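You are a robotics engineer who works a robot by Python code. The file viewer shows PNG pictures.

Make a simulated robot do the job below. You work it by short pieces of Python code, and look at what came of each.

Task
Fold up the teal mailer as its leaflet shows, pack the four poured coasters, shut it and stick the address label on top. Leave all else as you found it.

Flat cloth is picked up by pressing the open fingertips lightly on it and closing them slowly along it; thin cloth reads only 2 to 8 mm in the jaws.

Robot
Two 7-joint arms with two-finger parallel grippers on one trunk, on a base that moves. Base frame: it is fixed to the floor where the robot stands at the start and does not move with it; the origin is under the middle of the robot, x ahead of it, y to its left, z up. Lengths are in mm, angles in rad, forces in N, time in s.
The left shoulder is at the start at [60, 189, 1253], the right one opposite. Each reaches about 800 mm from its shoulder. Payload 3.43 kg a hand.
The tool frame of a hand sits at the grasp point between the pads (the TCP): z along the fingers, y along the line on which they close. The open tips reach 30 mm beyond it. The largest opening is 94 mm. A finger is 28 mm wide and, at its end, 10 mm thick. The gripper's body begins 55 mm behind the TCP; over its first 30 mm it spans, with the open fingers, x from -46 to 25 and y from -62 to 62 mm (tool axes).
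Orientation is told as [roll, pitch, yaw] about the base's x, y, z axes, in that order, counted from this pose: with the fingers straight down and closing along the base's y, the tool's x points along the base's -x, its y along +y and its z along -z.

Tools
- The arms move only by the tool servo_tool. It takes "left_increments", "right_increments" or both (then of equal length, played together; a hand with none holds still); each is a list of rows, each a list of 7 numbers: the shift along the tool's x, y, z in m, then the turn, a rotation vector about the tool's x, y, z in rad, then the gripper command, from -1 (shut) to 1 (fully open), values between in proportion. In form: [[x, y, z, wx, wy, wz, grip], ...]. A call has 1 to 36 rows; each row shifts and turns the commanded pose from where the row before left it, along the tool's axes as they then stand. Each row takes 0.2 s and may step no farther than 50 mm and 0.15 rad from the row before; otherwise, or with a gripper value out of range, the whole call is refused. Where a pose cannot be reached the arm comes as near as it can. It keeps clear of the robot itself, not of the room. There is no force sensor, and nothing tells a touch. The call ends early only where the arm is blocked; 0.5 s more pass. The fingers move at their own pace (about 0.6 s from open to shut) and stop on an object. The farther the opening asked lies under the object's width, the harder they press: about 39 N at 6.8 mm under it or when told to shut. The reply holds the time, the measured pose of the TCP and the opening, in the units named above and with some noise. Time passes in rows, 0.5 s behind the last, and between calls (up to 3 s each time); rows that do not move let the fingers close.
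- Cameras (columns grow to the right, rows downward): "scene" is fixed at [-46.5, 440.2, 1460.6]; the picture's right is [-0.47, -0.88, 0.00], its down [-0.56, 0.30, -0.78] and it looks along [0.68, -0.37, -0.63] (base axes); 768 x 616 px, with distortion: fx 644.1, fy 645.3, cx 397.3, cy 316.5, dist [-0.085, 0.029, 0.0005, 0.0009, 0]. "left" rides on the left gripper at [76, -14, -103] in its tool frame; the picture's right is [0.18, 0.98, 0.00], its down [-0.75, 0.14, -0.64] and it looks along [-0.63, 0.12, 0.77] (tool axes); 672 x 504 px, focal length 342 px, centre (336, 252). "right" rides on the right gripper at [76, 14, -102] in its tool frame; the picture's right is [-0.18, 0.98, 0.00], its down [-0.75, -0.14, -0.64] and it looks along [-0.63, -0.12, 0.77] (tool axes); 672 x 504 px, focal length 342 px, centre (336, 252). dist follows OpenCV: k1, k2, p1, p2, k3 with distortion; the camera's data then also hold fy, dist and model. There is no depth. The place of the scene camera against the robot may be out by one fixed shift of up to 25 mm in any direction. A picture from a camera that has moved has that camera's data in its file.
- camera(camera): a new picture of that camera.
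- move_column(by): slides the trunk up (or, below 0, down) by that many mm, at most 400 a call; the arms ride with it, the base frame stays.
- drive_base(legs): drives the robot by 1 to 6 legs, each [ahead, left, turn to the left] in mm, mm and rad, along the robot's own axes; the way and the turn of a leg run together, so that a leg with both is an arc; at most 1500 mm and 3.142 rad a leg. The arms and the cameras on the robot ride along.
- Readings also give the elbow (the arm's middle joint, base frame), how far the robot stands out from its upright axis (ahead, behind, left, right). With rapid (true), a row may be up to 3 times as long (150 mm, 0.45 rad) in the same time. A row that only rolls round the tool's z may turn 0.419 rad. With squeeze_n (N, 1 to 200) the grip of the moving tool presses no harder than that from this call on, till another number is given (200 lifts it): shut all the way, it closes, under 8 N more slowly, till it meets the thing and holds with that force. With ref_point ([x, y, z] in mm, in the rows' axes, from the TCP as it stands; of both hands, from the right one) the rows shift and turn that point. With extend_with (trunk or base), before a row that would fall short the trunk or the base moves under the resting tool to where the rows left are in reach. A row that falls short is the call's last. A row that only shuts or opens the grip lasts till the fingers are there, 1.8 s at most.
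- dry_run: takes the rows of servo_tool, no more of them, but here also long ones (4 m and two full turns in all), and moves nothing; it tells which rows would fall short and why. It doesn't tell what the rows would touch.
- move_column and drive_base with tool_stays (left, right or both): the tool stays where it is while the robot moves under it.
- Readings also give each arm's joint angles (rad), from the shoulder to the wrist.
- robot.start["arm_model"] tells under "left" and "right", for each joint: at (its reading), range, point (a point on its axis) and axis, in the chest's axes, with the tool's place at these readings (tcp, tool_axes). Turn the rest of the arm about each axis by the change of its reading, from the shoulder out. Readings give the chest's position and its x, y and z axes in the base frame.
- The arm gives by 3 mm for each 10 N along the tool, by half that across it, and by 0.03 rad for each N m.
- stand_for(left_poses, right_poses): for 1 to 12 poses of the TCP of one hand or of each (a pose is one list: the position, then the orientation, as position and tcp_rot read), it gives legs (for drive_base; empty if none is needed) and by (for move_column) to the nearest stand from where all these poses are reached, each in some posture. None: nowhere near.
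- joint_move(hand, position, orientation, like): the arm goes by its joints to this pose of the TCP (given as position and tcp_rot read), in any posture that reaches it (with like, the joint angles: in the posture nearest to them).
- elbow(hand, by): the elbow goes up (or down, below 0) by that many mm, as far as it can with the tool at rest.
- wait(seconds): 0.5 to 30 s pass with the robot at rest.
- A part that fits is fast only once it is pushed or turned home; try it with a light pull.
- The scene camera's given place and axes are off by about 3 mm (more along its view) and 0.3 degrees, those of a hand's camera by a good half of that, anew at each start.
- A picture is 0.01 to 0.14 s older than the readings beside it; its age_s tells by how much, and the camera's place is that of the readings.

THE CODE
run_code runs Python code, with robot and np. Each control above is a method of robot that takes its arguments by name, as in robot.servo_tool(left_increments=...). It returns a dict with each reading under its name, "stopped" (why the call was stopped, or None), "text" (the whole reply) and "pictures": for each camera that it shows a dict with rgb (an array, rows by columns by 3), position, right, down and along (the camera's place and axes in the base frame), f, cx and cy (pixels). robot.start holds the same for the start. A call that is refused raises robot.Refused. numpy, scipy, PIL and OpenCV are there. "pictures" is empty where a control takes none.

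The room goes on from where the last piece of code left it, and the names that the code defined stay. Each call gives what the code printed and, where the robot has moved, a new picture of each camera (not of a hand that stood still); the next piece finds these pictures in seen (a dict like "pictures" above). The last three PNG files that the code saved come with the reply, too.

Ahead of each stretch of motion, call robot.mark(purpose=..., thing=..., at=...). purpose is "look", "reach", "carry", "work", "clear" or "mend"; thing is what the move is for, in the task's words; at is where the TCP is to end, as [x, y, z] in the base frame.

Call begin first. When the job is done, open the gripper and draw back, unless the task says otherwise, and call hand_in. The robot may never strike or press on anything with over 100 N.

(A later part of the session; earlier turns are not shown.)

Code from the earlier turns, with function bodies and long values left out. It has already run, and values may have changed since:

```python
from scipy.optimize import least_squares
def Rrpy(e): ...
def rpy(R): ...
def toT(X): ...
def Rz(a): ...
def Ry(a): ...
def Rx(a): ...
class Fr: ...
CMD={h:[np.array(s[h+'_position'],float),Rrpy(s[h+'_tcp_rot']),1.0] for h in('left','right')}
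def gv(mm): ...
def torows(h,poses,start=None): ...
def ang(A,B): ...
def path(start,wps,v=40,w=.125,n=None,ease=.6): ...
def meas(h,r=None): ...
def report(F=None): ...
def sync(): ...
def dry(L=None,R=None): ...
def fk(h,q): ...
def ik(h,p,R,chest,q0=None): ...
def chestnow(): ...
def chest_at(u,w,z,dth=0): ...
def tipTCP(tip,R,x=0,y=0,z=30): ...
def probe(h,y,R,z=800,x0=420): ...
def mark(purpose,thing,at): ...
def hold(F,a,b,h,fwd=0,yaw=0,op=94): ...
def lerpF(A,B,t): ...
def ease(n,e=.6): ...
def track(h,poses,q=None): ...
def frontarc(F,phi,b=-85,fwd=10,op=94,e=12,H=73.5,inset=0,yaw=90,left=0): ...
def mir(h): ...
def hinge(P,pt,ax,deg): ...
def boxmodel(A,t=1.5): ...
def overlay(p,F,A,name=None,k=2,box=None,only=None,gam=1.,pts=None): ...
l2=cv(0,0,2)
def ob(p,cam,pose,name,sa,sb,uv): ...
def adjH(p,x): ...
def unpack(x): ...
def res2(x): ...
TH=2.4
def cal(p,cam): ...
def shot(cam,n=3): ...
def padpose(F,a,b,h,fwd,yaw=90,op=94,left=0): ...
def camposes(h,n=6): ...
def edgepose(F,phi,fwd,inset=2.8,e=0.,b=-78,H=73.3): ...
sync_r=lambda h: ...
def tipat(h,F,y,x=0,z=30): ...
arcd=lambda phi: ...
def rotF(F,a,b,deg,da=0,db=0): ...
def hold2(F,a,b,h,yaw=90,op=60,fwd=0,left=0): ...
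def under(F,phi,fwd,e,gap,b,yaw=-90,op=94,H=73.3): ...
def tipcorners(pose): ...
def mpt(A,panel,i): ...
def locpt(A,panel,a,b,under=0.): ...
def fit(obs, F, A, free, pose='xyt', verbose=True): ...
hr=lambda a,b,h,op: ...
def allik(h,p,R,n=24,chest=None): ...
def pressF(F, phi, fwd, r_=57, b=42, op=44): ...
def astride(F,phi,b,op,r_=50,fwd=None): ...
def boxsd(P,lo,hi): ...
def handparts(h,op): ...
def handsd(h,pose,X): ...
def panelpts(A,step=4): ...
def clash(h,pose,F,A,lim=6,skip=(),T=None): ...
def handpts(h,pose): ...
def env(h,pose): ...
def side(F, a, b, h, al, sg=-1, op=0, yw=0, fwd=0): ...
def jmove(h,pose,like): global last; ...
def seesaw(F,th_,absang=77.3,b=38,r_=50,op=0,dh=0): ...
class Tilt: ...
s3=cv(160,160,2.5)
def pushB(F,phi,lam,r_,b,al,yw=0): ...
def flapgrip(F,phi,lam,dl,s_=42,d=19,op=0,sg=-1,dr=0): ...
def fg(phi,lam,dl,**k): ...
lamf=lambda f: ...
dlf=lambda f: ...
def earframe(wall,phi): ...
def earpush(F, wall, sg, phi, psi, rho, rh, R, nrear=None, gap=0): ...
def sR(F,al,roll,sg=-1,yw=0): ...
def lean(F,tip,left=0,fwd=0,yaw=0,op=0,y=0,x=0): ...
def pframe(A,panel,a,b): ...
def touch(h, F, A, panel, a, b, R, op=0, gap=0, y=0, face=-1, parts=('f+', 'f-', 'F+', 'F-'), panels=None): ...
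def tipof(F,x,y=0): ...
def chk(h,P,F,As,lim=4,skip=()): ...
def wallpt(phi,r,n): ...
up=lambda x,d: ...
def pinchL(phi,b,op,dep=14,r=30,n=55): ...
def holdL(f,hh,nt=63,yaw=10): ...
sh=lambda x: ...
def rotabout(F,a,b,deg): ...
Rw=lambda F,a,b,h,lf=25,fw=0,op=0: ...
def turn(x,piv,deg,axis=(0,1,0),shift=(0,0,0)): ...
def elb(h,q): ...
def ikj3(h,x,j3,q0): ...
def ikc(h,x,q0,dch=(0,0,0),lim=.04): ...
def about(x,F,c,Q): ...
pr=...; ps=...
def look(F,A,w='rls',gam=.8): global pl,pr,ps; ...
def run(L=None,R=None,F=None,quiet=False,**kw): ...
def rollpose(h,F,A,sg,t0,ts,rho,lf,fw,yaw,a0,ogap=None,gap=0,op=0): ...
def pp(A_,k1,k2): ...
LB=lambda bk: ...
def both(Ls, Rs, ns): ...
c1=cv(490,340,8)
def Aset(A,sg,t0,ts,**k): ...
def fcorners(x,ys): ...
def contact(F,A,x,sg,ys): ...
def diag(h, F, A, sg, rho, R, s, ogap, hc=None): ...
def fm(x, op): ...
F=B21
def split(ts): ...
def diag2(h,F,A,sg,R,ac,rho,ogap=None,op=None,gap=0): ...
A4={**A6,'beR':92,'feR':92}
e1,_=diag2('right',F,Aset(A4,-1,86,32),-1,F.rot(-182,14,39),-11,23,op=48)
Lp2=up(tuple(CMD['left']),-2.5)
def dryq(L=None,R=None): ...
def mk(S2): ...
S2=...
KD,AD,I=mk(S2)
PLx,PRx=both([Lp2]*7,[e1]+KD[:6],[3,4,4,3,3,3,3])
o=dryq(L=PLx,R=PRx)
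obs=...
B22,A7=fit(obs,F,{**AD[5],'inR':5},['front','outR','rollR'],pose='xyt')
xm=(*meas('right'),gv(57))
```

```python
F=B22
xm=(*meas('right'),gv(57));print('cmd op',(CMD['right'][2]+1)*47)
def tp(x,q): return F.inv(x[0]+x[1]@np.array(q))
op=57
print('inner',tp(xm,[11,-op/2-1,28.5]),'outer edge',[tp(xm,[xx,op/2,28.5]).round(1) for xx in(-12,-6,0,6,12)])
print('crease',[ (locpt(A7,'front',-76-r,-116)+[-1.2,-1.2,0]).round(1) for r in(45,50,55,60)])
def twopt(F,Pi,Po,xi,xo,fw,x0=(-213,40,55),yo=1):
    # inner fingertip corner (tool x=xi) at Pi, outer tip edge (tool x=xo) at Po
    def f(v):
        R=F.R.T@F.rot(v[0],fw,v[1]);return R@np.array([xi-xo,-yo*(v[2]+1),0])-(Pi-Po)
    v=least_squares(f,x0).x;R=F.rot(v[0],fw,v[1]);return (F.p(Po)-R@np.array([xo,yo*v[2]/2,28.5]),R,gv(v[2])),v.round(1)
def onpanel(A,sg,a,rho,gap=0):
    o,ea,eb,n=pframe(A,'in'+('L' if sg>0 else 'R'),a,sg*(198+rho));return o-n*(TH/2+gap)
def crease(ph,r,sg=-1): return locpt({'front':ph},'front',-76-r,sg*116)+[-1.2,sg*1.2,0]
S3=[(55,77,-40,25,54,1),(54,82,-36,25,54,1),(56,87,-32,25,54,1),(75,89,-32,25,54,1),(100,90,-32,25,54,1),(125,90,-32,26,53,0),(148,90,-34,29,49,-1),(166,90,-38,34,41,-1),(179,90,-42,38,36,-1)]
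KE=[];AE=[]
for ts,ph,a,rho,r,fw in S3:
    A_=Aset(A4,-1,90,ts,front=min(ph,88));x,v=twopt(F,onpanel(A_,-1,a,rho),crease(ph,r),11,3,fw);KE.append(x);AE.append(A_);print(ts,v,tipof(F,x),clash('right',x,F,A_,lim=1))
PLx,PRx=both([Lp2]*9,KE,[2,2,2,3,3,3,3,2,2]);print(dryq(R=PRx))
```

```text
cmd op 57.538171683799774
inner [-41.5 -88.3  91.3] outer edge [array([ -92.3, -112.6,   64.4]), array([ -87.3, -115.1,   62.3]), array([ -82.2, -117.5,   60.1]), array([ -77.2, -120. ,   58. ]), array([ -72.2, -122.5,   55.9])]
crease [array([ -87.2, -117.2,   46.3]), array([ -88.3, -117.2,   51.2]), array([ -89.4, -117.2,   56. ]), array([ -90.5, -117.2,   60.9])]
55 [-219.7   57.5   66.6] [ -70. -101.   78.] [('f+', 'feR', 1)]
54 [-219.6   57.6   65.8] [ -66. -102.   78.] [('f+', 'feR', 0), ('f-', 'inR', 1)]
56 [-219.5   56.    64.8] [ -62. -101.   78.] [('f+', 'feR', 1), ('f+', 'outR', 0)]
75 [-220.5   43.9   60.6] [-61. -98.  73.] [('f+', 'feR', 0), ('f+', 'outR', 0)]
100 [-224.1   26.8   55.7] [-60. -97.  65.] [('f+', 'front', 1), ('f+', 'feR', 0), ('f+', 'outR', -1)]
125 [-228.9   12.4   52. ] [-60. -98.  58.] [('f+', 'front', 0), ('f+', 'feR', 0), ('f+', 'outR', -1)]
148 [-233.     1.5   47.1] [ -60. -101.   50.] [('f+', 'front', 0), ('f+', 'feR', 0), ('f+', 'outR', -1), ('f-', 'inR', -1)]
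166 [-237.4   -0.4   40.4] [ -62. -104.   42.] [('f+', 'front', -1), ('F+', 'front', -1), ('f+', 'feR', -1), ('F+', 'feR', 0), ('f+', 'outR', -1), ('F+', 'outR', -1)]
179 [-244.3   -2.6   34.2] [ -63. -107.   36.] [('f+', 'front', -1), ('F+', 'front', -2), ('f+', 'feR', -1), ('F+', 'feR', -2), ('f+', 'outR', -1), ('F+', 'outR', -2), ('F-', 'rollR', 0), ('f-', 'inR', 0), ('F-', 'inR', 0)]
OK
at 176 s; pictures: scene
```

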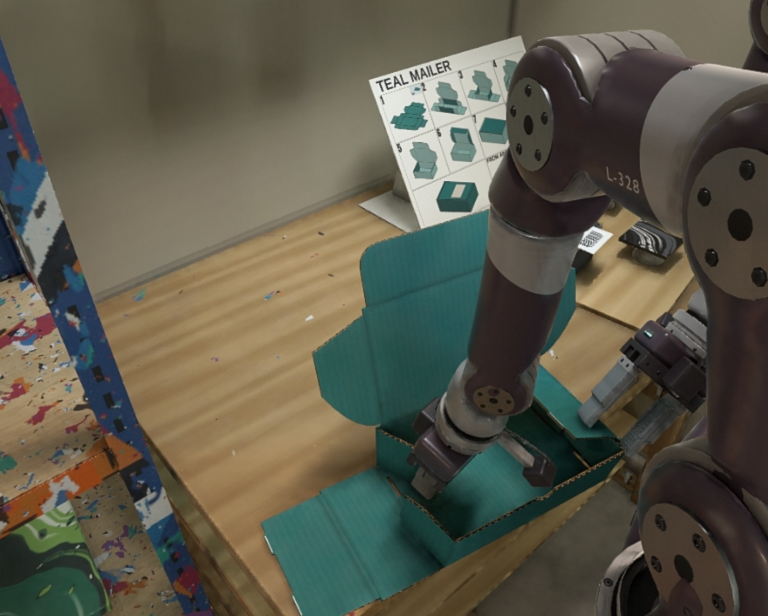

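```python
def twopt(F,Pi,Po,xi,xo,fw,x0=(-213,40,55),yo=1):
    def f(v):
        R=F.R.T@F.rot(v[0],fw,v[1]);return R@np.array([xi-xo,-yo*(v[2]+3),2])-(Pi-Po)
    v=least_squares(f,x0).x;R=F.rot(v[0],fw,v[1]);return (F.p(Po)-R@np.array([xo,yo*(v[2]/2+2),26.5]),R,gv(v[2])),v.round(1)
print([tp(xm,[xx,op/2+2,26.5]).round(1) for xx in(-12,-9,-6,-3)],crease(77,62))
x,v=twopt(F,tp(xm,[11,-op/2-1,28.5]),crease(77,62),11,-8,2);print(v,tipof(F,x),tipof(F,xm))
S3=[(57,77,-41,25,62,-8,2),(56,82,-37,25,62,-8,2),(58,87,-33,25,62,-8,1),(76,89,-33,25,62,-7,1),(100,90,-33,25,60,-5,1),(125,90,-33,26,56,-3,0),(148,90,-35,29,50,-2,-1),(166,90,-39,34,42,-1,-1),(179,90,-43,38,36,0,-1)]
KE=[];AE=[]
for ts,ph,a,rho,r,xo,fw in S3:
    A_=Aset(A4,-1,90,ts,front=min(ph,88));x,v=twopt(F,onpanel(A_,-1,a,rho),crease(ph,r),11,xo,fw);KE.append(x);AE.append(A_);print(ts,v,tipof(F,x),clash('right',x,F,A_,lim=0))
PLx,PRx=both([Lp2]*9,KE,[2,2,2,3,3,3,3,2,2]);print(dryq(R=PRx))
```

```text
[array([ -93.5, -115.1,   64.6]), array([ -90.9, -116.4,   63.5]), array([ -88.4, -117.6,   62.5]), array([ -85.9, -118.9,   61.4])] [ -91.1 -117.2   62.8]
[-213.4   44.9   58.2] [ -67. -100.   76.] [ -67. -100.   76.]
57 [-214.    51.7   58.4] [ -67. -102.   78.] [('f+', 'front', -1), ('f+', 'feR', -2)]
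56 [-213.3   51.6   56.9] [ -62. -102.   79.] [('f+', 'front', -1), ('f+', 'feR', -1)]
58 [-212.6   51.    55.3] [ -58. -102.   78.] [('f+', 'front', -1), ('f+', 'feR', -1), ('f+', 'outR', -2)]
76 [-213.2   37.2   52.1] [ -57. -100.   74.] [('f+', 'front', -1), ('f+', 'feR', -2), ('f+', 'outR', -2)]
100 [-216.5   21.    49.6] [-57. -99.  66.] [('f+', 'front', -2), ('f+', 'feR', -1), ('f+', 'outR', -3)]
125 [-221.9   10.5   47.6] [ -58. -100.   58.] [('f+', 'front', -2), ('f+', 'feR', -2), ('f+', 'outR', -2)]
148 [-226.2    4.    43. ] [ -59. -102.   50.] [('f+', 'front', -2), ('f+', 'feR', -2), ('f+', 'outR', -3), ('f-', 'inR', 0)]
166 [-231.1    3.3   36.5] [ -61. -105.   41.] [('f+', 'front', -2), ('F+', 'front', -2), ('f+', 'feR', -2), ('F+', 'feR', -1), ('f+', 'outR', -3), ('F+', 'outR', -2)]
179 [-239.1   11.7   30.3] [ -63. -108.   37.] [('f+', 'front', -1), ('f+', 'feR', -1), ('f-', 'feR', -1), ('F-', 'feR', -3), ('f+', 'outR', -3), ('F+', 'outR', 0), ('F-', 'outR', -2), ('F-', 'rollR', -6), ('f-', 'inR', -3), ('F-', 'inR', -6)]
OK
at 176 s; pictures: scene
```

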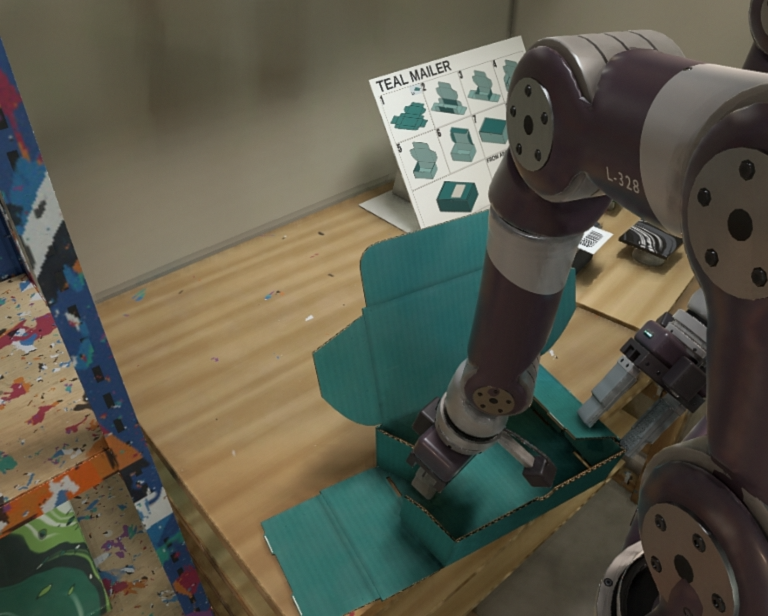

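```python
def quant(P,h,yo=1,step=3.3):
    cur=(CMD[h][2]+1)*47;out=[]
    for i,(p,R,g) in enumerate(P):
        op=(g+1)*47
        if abs(op-cur)>=step: cur=op
        out.append((p+R@[0,yo*(op-cur)/2,0],R,gv(cur)))
    return out
PLx,PRx=both([Lp2]*4,KE[:4],[2,2,2,3]);PRx=quant(PRx,'right');print([round((x[2]+1)*47,1) for x in PRx])
mark('work','right side wall and front wall of the teal mailer',PRx[-1][0])
run(R=PRx,F=F)
look(F,AE[3],'r');overlay(ps,F,AE[3],'c.png',k=8,box=(490,340,650,490),gam=.6)
```

```text
[57.5, 57.5, 57.5, 57.5, 57.5, 57.5, 53.9, 53.9, 53.9]
left at [11.2 78.  39.1] err [-1.  -1.3  5.6] rot err mrad [ 1.9 -7.3 -1. ] open 6.2 q [-0.39, 0.29, 1.24, 1.5, -2.19, 0.22, 2.72]
right at [ -57.4 -120.2  101.5] err [-0.3 -2.9  3.4] rot err mrad [ 0.9 -5.7 -4.1] open 54.4 q [0.07, 0.16, 1.16, 1.99, -1.2, -0.7, -1.29]
at 178 s; pictures: scene, right, b.png, c.png
```

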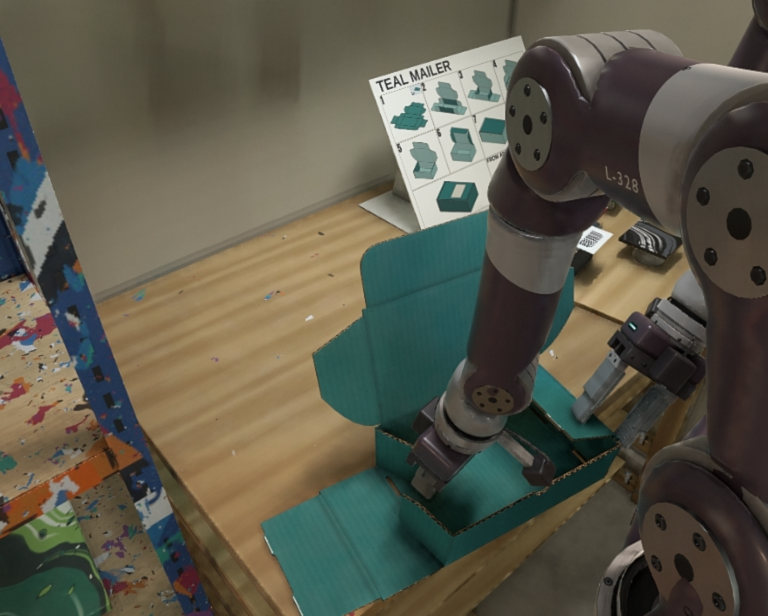

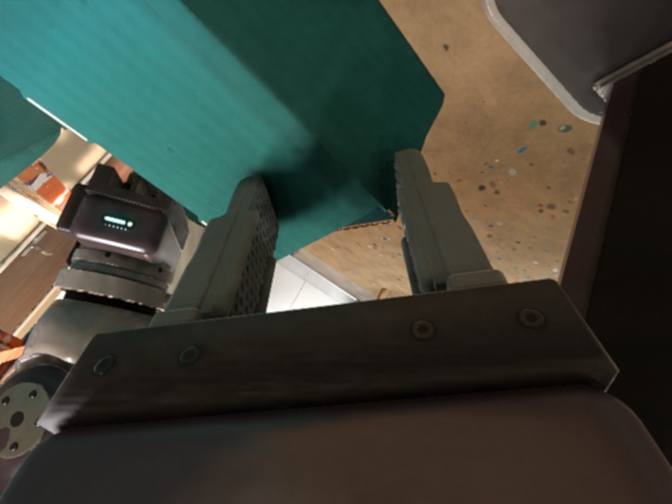

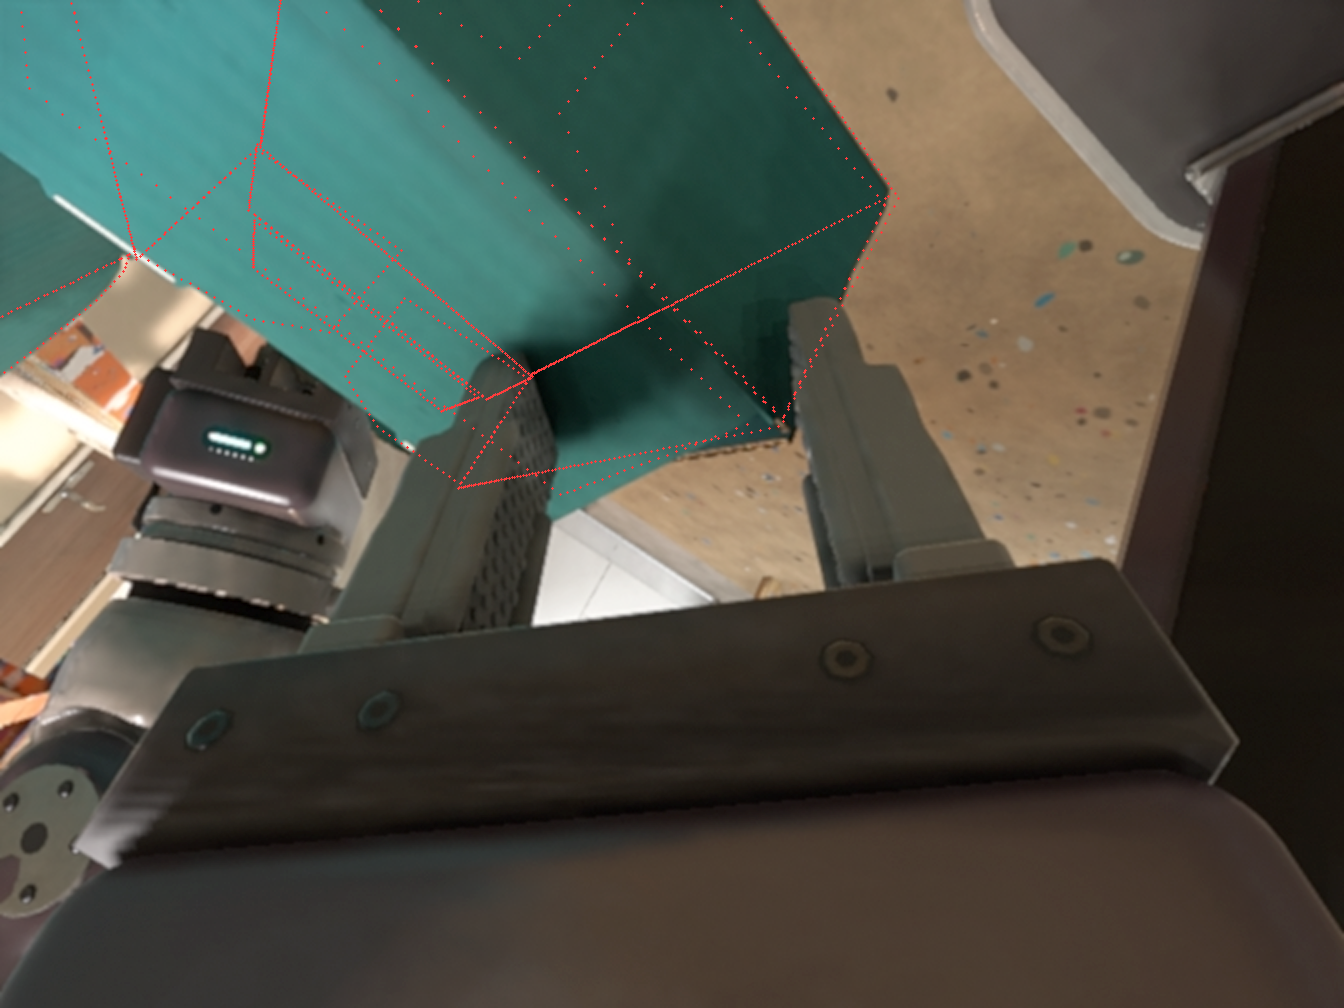

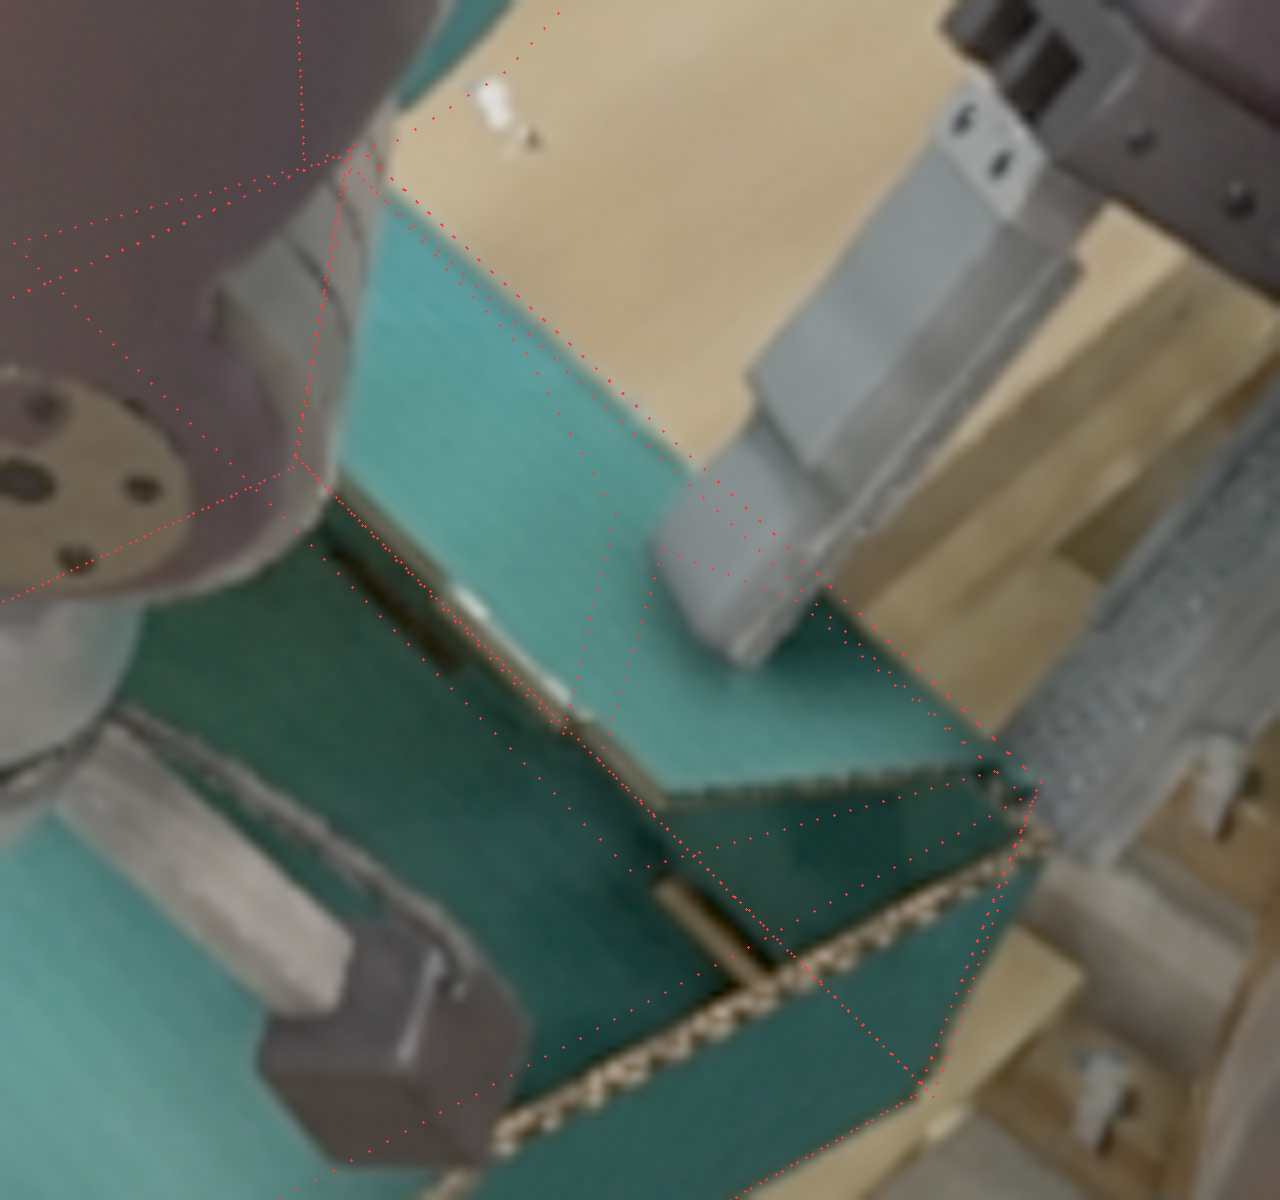

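```python
obs=[(ps,'inR',-70.5,-269.5,c1(665,800)),(ps,'inR',-27,-272,c1(445,595)),(ps,'inR',-53,-272,c1(565,722)),(ps,'front',-149.5,-116,c1(1045,838)),
(ps,'floor',53,-111.5,c1(335,553)),(ps,'floor',27,-111.5,c1(458,668)),(ps,'floor',-27,-111.5,c1(660,882)),
(ps,'inL',70.5,269.5,(261,524)),(ps,'outL',-77.5,191,(385.5,599.5)),(ps,'front',-149.5,116,(452.5,535.5)),
(pr,'inR',27,-272,l2(175,281)),(pr,'inR',53,-272,l2(55,197)),(pr,'outR',-77.5,-118,l2(889,189)),(pr,'front',-149.5,-116,l2(791,440)),(pr,'outR',-77.5,-191,l2(770,418))]
B23,A8=fit(obs,F,{**AE[3],'inR':5},['front','outR','rollR'],pose='xyt')
xm=(*meas('right'),gv(54));F=B23
print(contact(F,A8,xm,-1,-1),'inner',tp(xm,[11,-28,28.5]),[tp(xm,[xx,29,26.5]).round(1) for xx in(-12,-9,-6,-3,0)],crease(A8['front'],62))
overlay(pr,None,None,'a.png',k=5,box=(220,60,490,290),gam=.45)
```

```text
shift [1.7 1.4 0. ] rot [-0.  -0.   0.4] {'front': np.float64(81.8), 'outR': np.float64(90.5), 'rollR': np.float64(59.4)} res [-1.  -2.  -1.3 -2.2 -0.8 -2.7  1.6 -2.1  0.6  0.6 -2.2 -1.2  0.3 -0.2
 -1.5  0.4 -2.2  0.   0.1 -0.3  4.2  2.7  0.1 -0.8  0.4  1.1  0.5 -0.3
  0.3 -1.9]
(np.float64(-1.9), np.float64(-33.3), np.float64(21.8)) inner [-34.5 -90.6  89.9] [array([ -85.2, -118.6,   69.2]), array([ -82.7, -120. ,   68.3]), array([ -80.2, -121.3,   67.3]), array([ -77.7, -122.7,   66.4]), array([ -75.2, -124.1,   65.4])] [ -86.  -117.2   63.8]
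at 178 s; pictures: a.png
```

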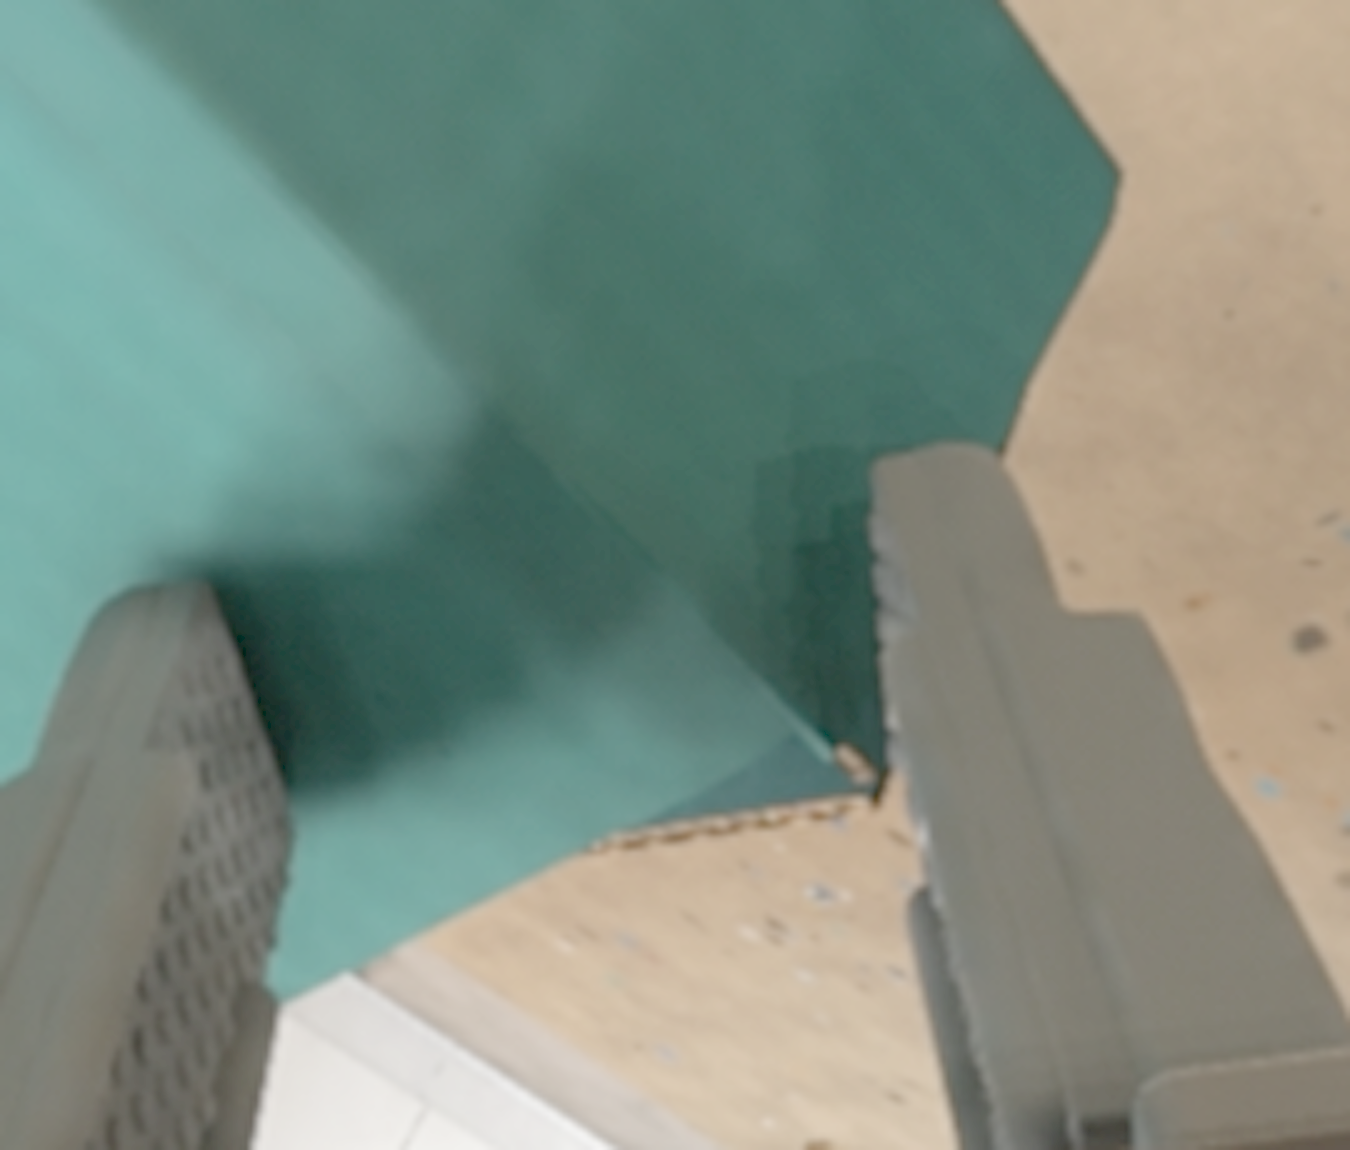

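```python
def mk3(S3,F):
    KE=[];AE=[]
    for ts,ph,a,rho,r,xo,fw,g in S3:
        A_=Aset(A4,-1,90,ts,front=min(ph,88));x,v=twopt(F,onpanel(A_,-1,a,rho,g),crease(ph,r)+[0,1.5,-g*-.5],11,xo,fw);KE.append(x);AE.append(A_);print(ts,v,tipof(F,x),clash('right',x,F,A_,lim=-1))
    return KE,AE
S3=[(72,83,-34.5,24,64,-6,1,-3.5),(86,87,-34.5,24,61,-2,1,-3.5),(104,90,-34.5,24.5,58,0,1,-3.5)]
KE,AE=mk3(S3,F);print(tipof(F,CMD['right']))
PLx,PRx=both([Lp2]*3,KE,[3,3,3]);PRx=quant(PRx,'right');print([round((x[2]+1)*47,1) for x in PRx],dryq(R=PRx))
```

```text
72 [-220.    37.3   55.3] [-61. -99.  73.] [('f+', 'front', -1), ('f+', 'feR', -2), ('f-', 'inR', -2)]
86 [-221.5   30.1   51.6] [-60. -97.  69.] [('f+', 'front', -1), ('f+', 'feR', -2), ('f+', 'outR', -2), ('f-', 'inR', -2)]
104 [-223.2   20.8   47.6] [-59. -97.  62.] [('f+', 'front', -2), ('f+', 'feR', -3), ('f+', 'outR', -3), ('f-', 'inR', -2)]
[ -59. -100.   74.]
[53.9, 53.9, 53.9, 53.9, 53.9, 53.9, 49.8, 49.8, 49.8] OK
at 178 s; pictures: scene
```

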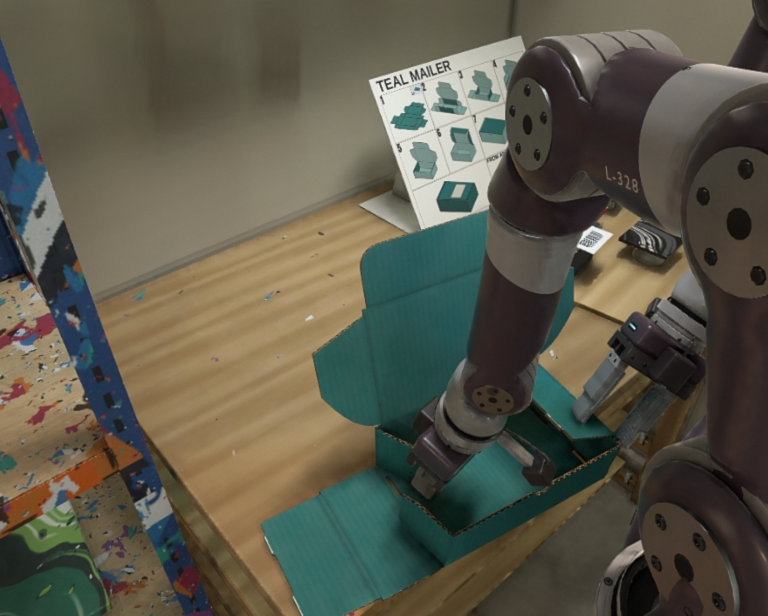

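```python
PLx,PRx=both([Lp2]*3,KE,[3,3,3]);ops=[53.9,53.9,53.9,53.9,50.6,50.6,50.6,47.3,47.3]
PRx=[(p,R,gv(o)) for (p,R,g),o in zip(PRx,ops)]
mark('work','right side wall of the teal mailer',PRx[-1][0])
run(R=PRx,F=F)
look(F,AE[2],'r');overlay(ps,F,AE[2],'c.png',k=8,box=(490,340,650,490),gam=.6)
```

```text
left at [ 9.9 77.5 39.2] err [-1.1 -0.4  5.7] rot err mrad [  3.4 -12.   -1. ] open 6.4 q [-0.39, 0.28, 1.25, 1.49, -2.19, 0.22, 2.72]
right at [ -63.3 -110.5   96. ] err [-3.3 -2.9  5.6] rot err mrad [-6.5 -0.7  0.2] open 49.4 q [-0.26, 0.12, 1.05, 2.04, -0.92, -0.4, -1.03]
at 180 s; pictures: scene, right, b.png, c.png
```

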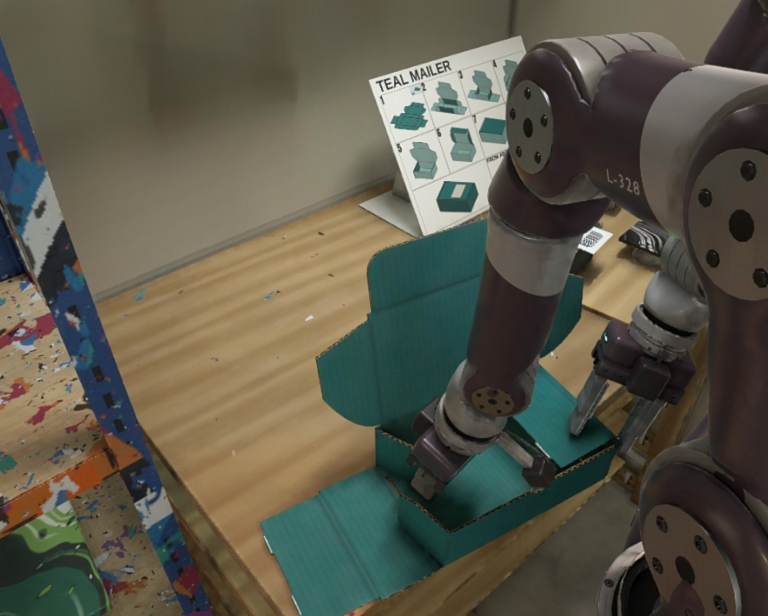

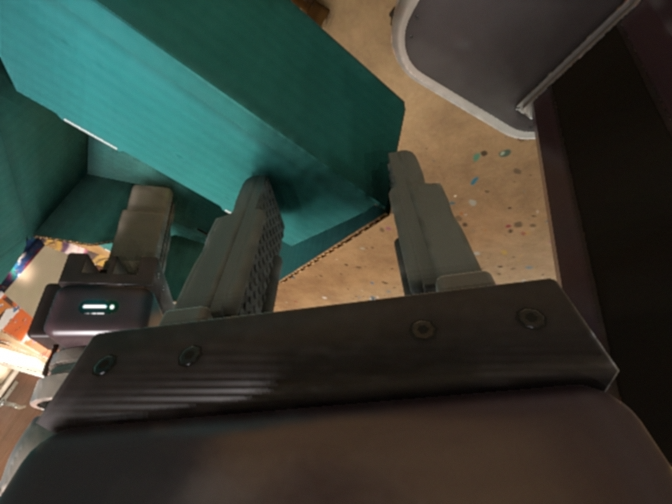

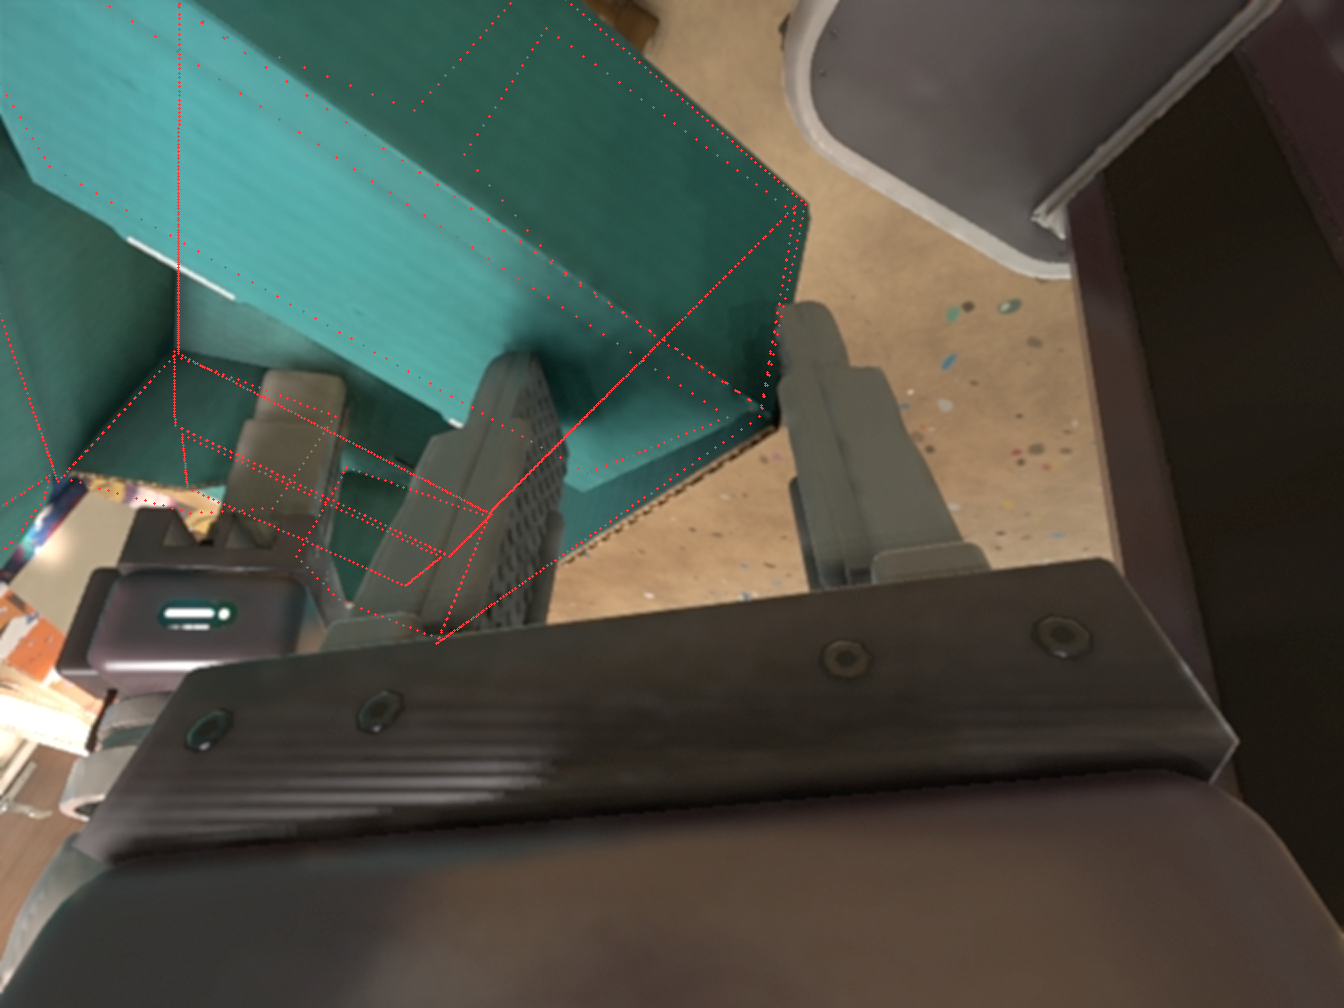

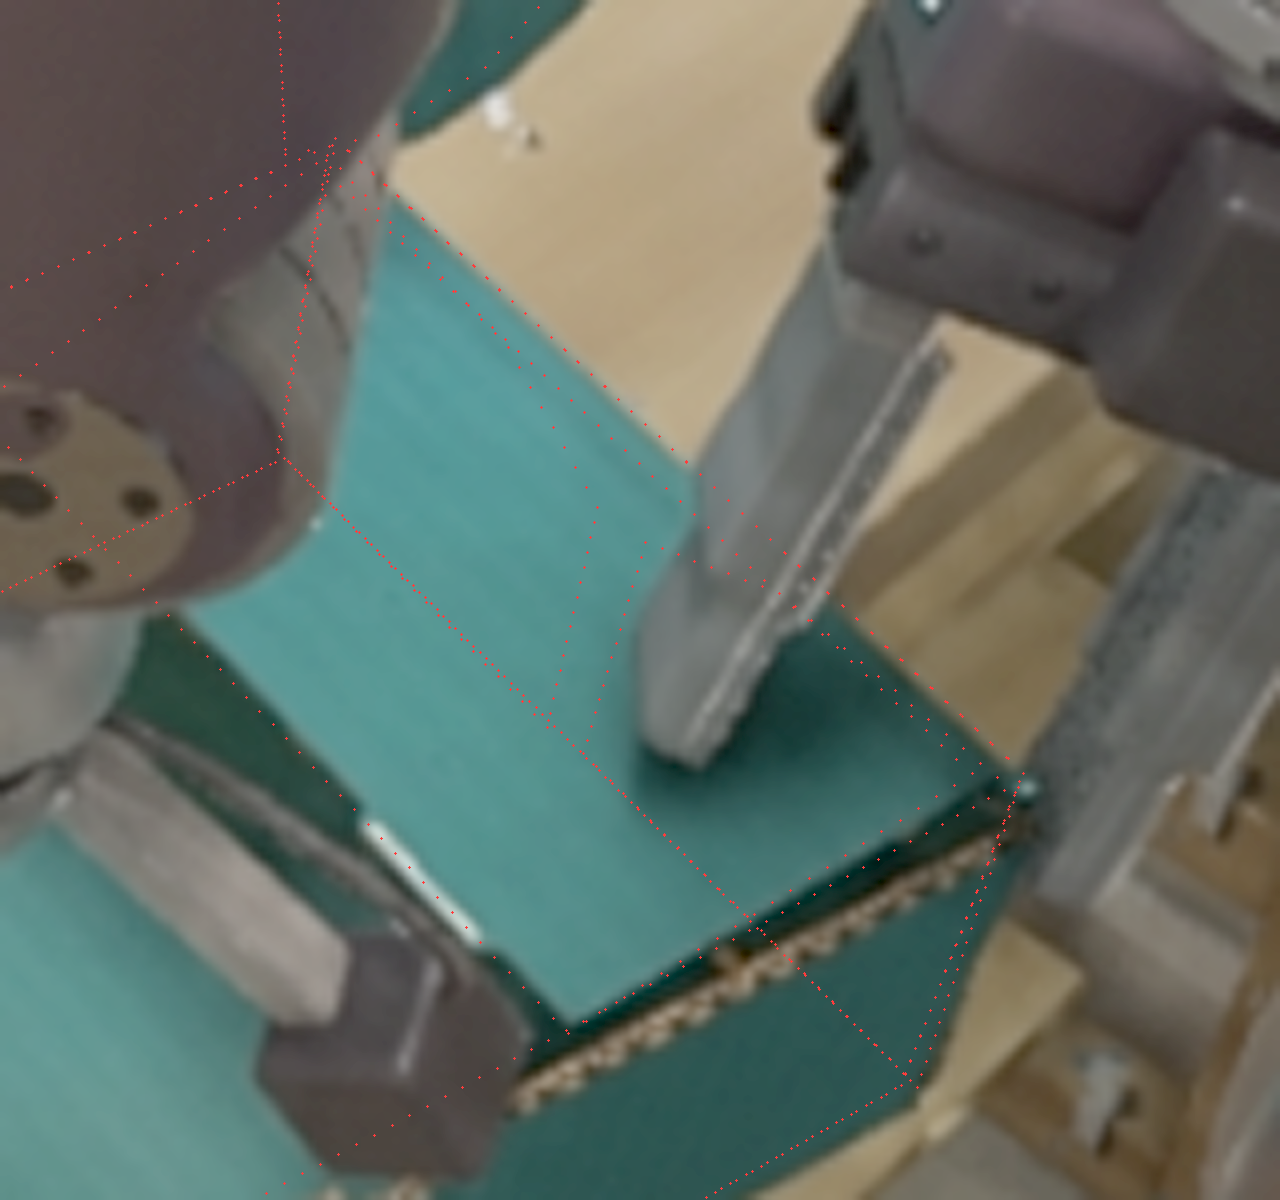

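```python
obs=[(ps,'inR',-70.5,-269.5,c1(568,1028)),(ps,'inR',-27,-272,c1(365,828)),(ps,'inR',-53,-272,c1(473,943)),(ps,'front',-149.5,-116,c1(1032,828)),
(ps,'inL',70.5,269.5,(260.5,523.5)),(ps,'outL',-77.5,191,(385,599.5)),(ps,'front',-149.5,116,(450.5,532)),
(pr,'inR',27,-272,l2(235,298)),(pr,'inR',53,-272,l2(128,239)),(pr,'inR',70.5,-269.5,l2(33,181)),(pr,'inR',-70.5,-269.5,l2(584,491)),(pr,'outR',-77.5,-118,l2(808,207)),(pr,'front',-149.5,-116,l2(778,428)),(pr,'outR',-77.5,-191,l2(762,408))]
B24,A9=fit(obs,F,{**AE[2],'rollR':84},['front','outR','inR','rollR'],pose='all')
B24,A9=fit(obs,F,{**AE[2],'rollR':84},['front','outR','inR'],pose='xyt')
F=B24;xm=(*meas('right'),gv(49));print(contact(F,A9,xm,-1,-1),tp(xm,[11,-25.5,28.5]))
def gen(h,F,A,sg,R,a,rho,xi,gap,ogap,keys=None):
    S='L' if sg>0 else 'R';Rl=F.R.T@R;yo=np.sign(Rl[1,1]*sg)
    o,ea,eb,n=pframe(A,'in'+S,a,sg*(198+rho));K=np.array([[xx-xi,-yo*tt,0] for xx in(-11,11) for tt in(0,7)])@Rl.T
    c=o-n*(TH/2+gap+max(0,(K@n).max()))
    PP=panelpts(A,2);X=F.p(np.vstack([PP[k] for k in(keys or['out'+S,'front'])]));parts=('f+','F+') if yo>0 else('f-','F-')
    for op in np.arange(90,0,-.5):
        x=(F.p(c-Rl@np.array([xi,-yo*(op/2+1),28.5])),R,gv(op));s_=handsd(h,x,X)
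        if min(s_[k].min() for k in parts)<=TH/2+ogap: break
    return x
A4={**A4,'lid':-10,'dustR':48,'front':85}
S4=[(118,-208,17,2,25,-4,-1.5),(135,-194,12,4,27,-4,-1.5),(150,-185,7,5,36,-3,-1),(163,-183,2,5,47,-2.5,0),(174,-182,-2,5,52,-2,0)]
KF=[];AF=[]
for ts,yw,lf,fw,rho,g,og in S4:
    A_=Aset(A4,-1,90,ts);x=gen('right',F,A_,-1,F.rot(yw,fw,lf),-36,rho,11,g,og);KF.append(x);AF.append(A_)
chk('right',KF,F,AF,lim=2);print(tipof(F,CMD['right']))
PLx,PRx=both([Lp2]*5,KF,[3,3,3,3,2]);print(dryq(R=PRx),track('right',KF).round(2))
```

```text
shift [-0.4 -0.1 -0.9] rot [-0.   0.  -0.4] {'front': np.float64(84.6), 'outR': np.float64(90.6), 'inR': np.float64(37.7), 'rollR': np.float64(62.7)} res [ 0.3 -1.5 -0.8 -1.5  0.3 -0.4  1.4 -1.9 -0.8  0.4 -2.3 -0.  -0.5  0.7
  2.9  1.8 -1.5 -1.2  1.3  0.3 -1.2 -0.8 -0.3 -0.6  0.3 -0.6  0.6  0.9]
shift [-0.3 -0.3 -0. ] rot [ 0.   0.  -0.2] {'front': np.float64(84.6), 'outR': np.float64(90.2), 'inR': np.float64(15.8)} res [ 0.2 -1.4 -1.  -1.4  0.1 -0.4  1.6 -2.8 -0.7  0.3 -1.7 -0.3  0.1  0.2
  2.7  1.8 -1.6 -1.1  1.3  0.5 -1.3 -1.3 -0.5 -0.8  0.  -0.1  1.1  0.9]
(np.float64(-2.5), np.float64(-35.9), np.float64(19.7)) [-36.7 -90.2  73.6]
[ -56. -104.   55.] op 44 [('f+', 'front', 2), ('f+', 'feR', 1), ('f+', 'outR', 0), ('f-', 'inR', -1)] (150, 239, 485)
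[ -50. -105.   49.] op 28 [('f+', 'feR', 1), ('f+', 'outR', 0), ('f-', 'inR', -1)] (162, 244, 474)
[ -48. -106.   39.] op 24 [('f+', 'outR', 0), ('f-', 'inR', -2), ('cam', 'dustR', 1)] (160, 251, 466)
[ -47. -109.   27.] op 20 [('f+', 'outR', 1), ('F+', 'outR', 2), ('f-', 'inR', -2), ('cam', 'dustR', -1)] (152, 254, 459)
[ -47. -114.   21.] op 14 [('f+', 'outR', 2), ('F+', 'outR', 1), ('F+', 'rollR', 1), ('f-', 'inR', -1), ('cam', 'dustR', 0)] (148, 256, 456)
[-59. -97.  62.]
OK [[-0.3  0.1  1.1  1.9 -0.9 -0.3 -1.2  0. ]
 [-0.3 -0.   1.3  1.8 -1.  -0.2 -1.4  0. ]
 [-0.4 -0.   1.4  1.7 -1.  -0.1 -1.4  0. ]
 [-0.5  0.   1.4  1.6 -1.   0.  -1.4  0. ]
 [-0.5  0.1  1.3  1.6 -1.   0.1 -1.4  0. ]]
at 180 s; pictures: scene
```

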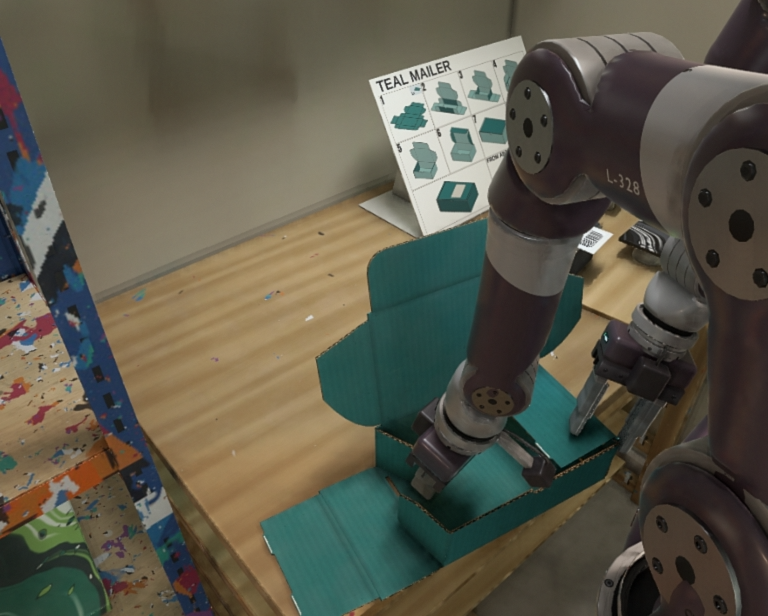

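```python
PLx,PRx=both([Lp2]*3,KF[:3],[4,4,3]);PRx=quant(PRx,'right',yo=0);print([round((x[2]+1)*47,1) for x in PRx])
mark('work','right side wall of the teal mailer',PRx[-1][0])
run(R=PRx,F=F)
look(F,AF[2],'r');overlay(ps,F,AF[2],'c.png',k=8,box=(490,340,650,490),gam=.6)
```

```text
[47.3, 47.3, 47.3, 47.3, 40.2, 35.8, 31.4, 27.7, 27.7, 27.7, 27.7]
left at [10.2 77.3 39.9] err [-0.9 -0.9  6.4] rot err mrad [-1.5 -6.3 -2.9] open 6.1 q [-0.39, 0.29, 1.24, 1.5, -2.19, 0.22, 2.72]
right at [ -49.3 -109.1   71.4] err [1.2 0.9 2.6] rot err mrad [ 3.7 -6.8 -3.2] open 28.0 q [-0.46, -0.08, 1.39, 1.71, -0.87, -0.06, -1.52]
at 183 s; pictures: scene, right, b.png, c.png
```

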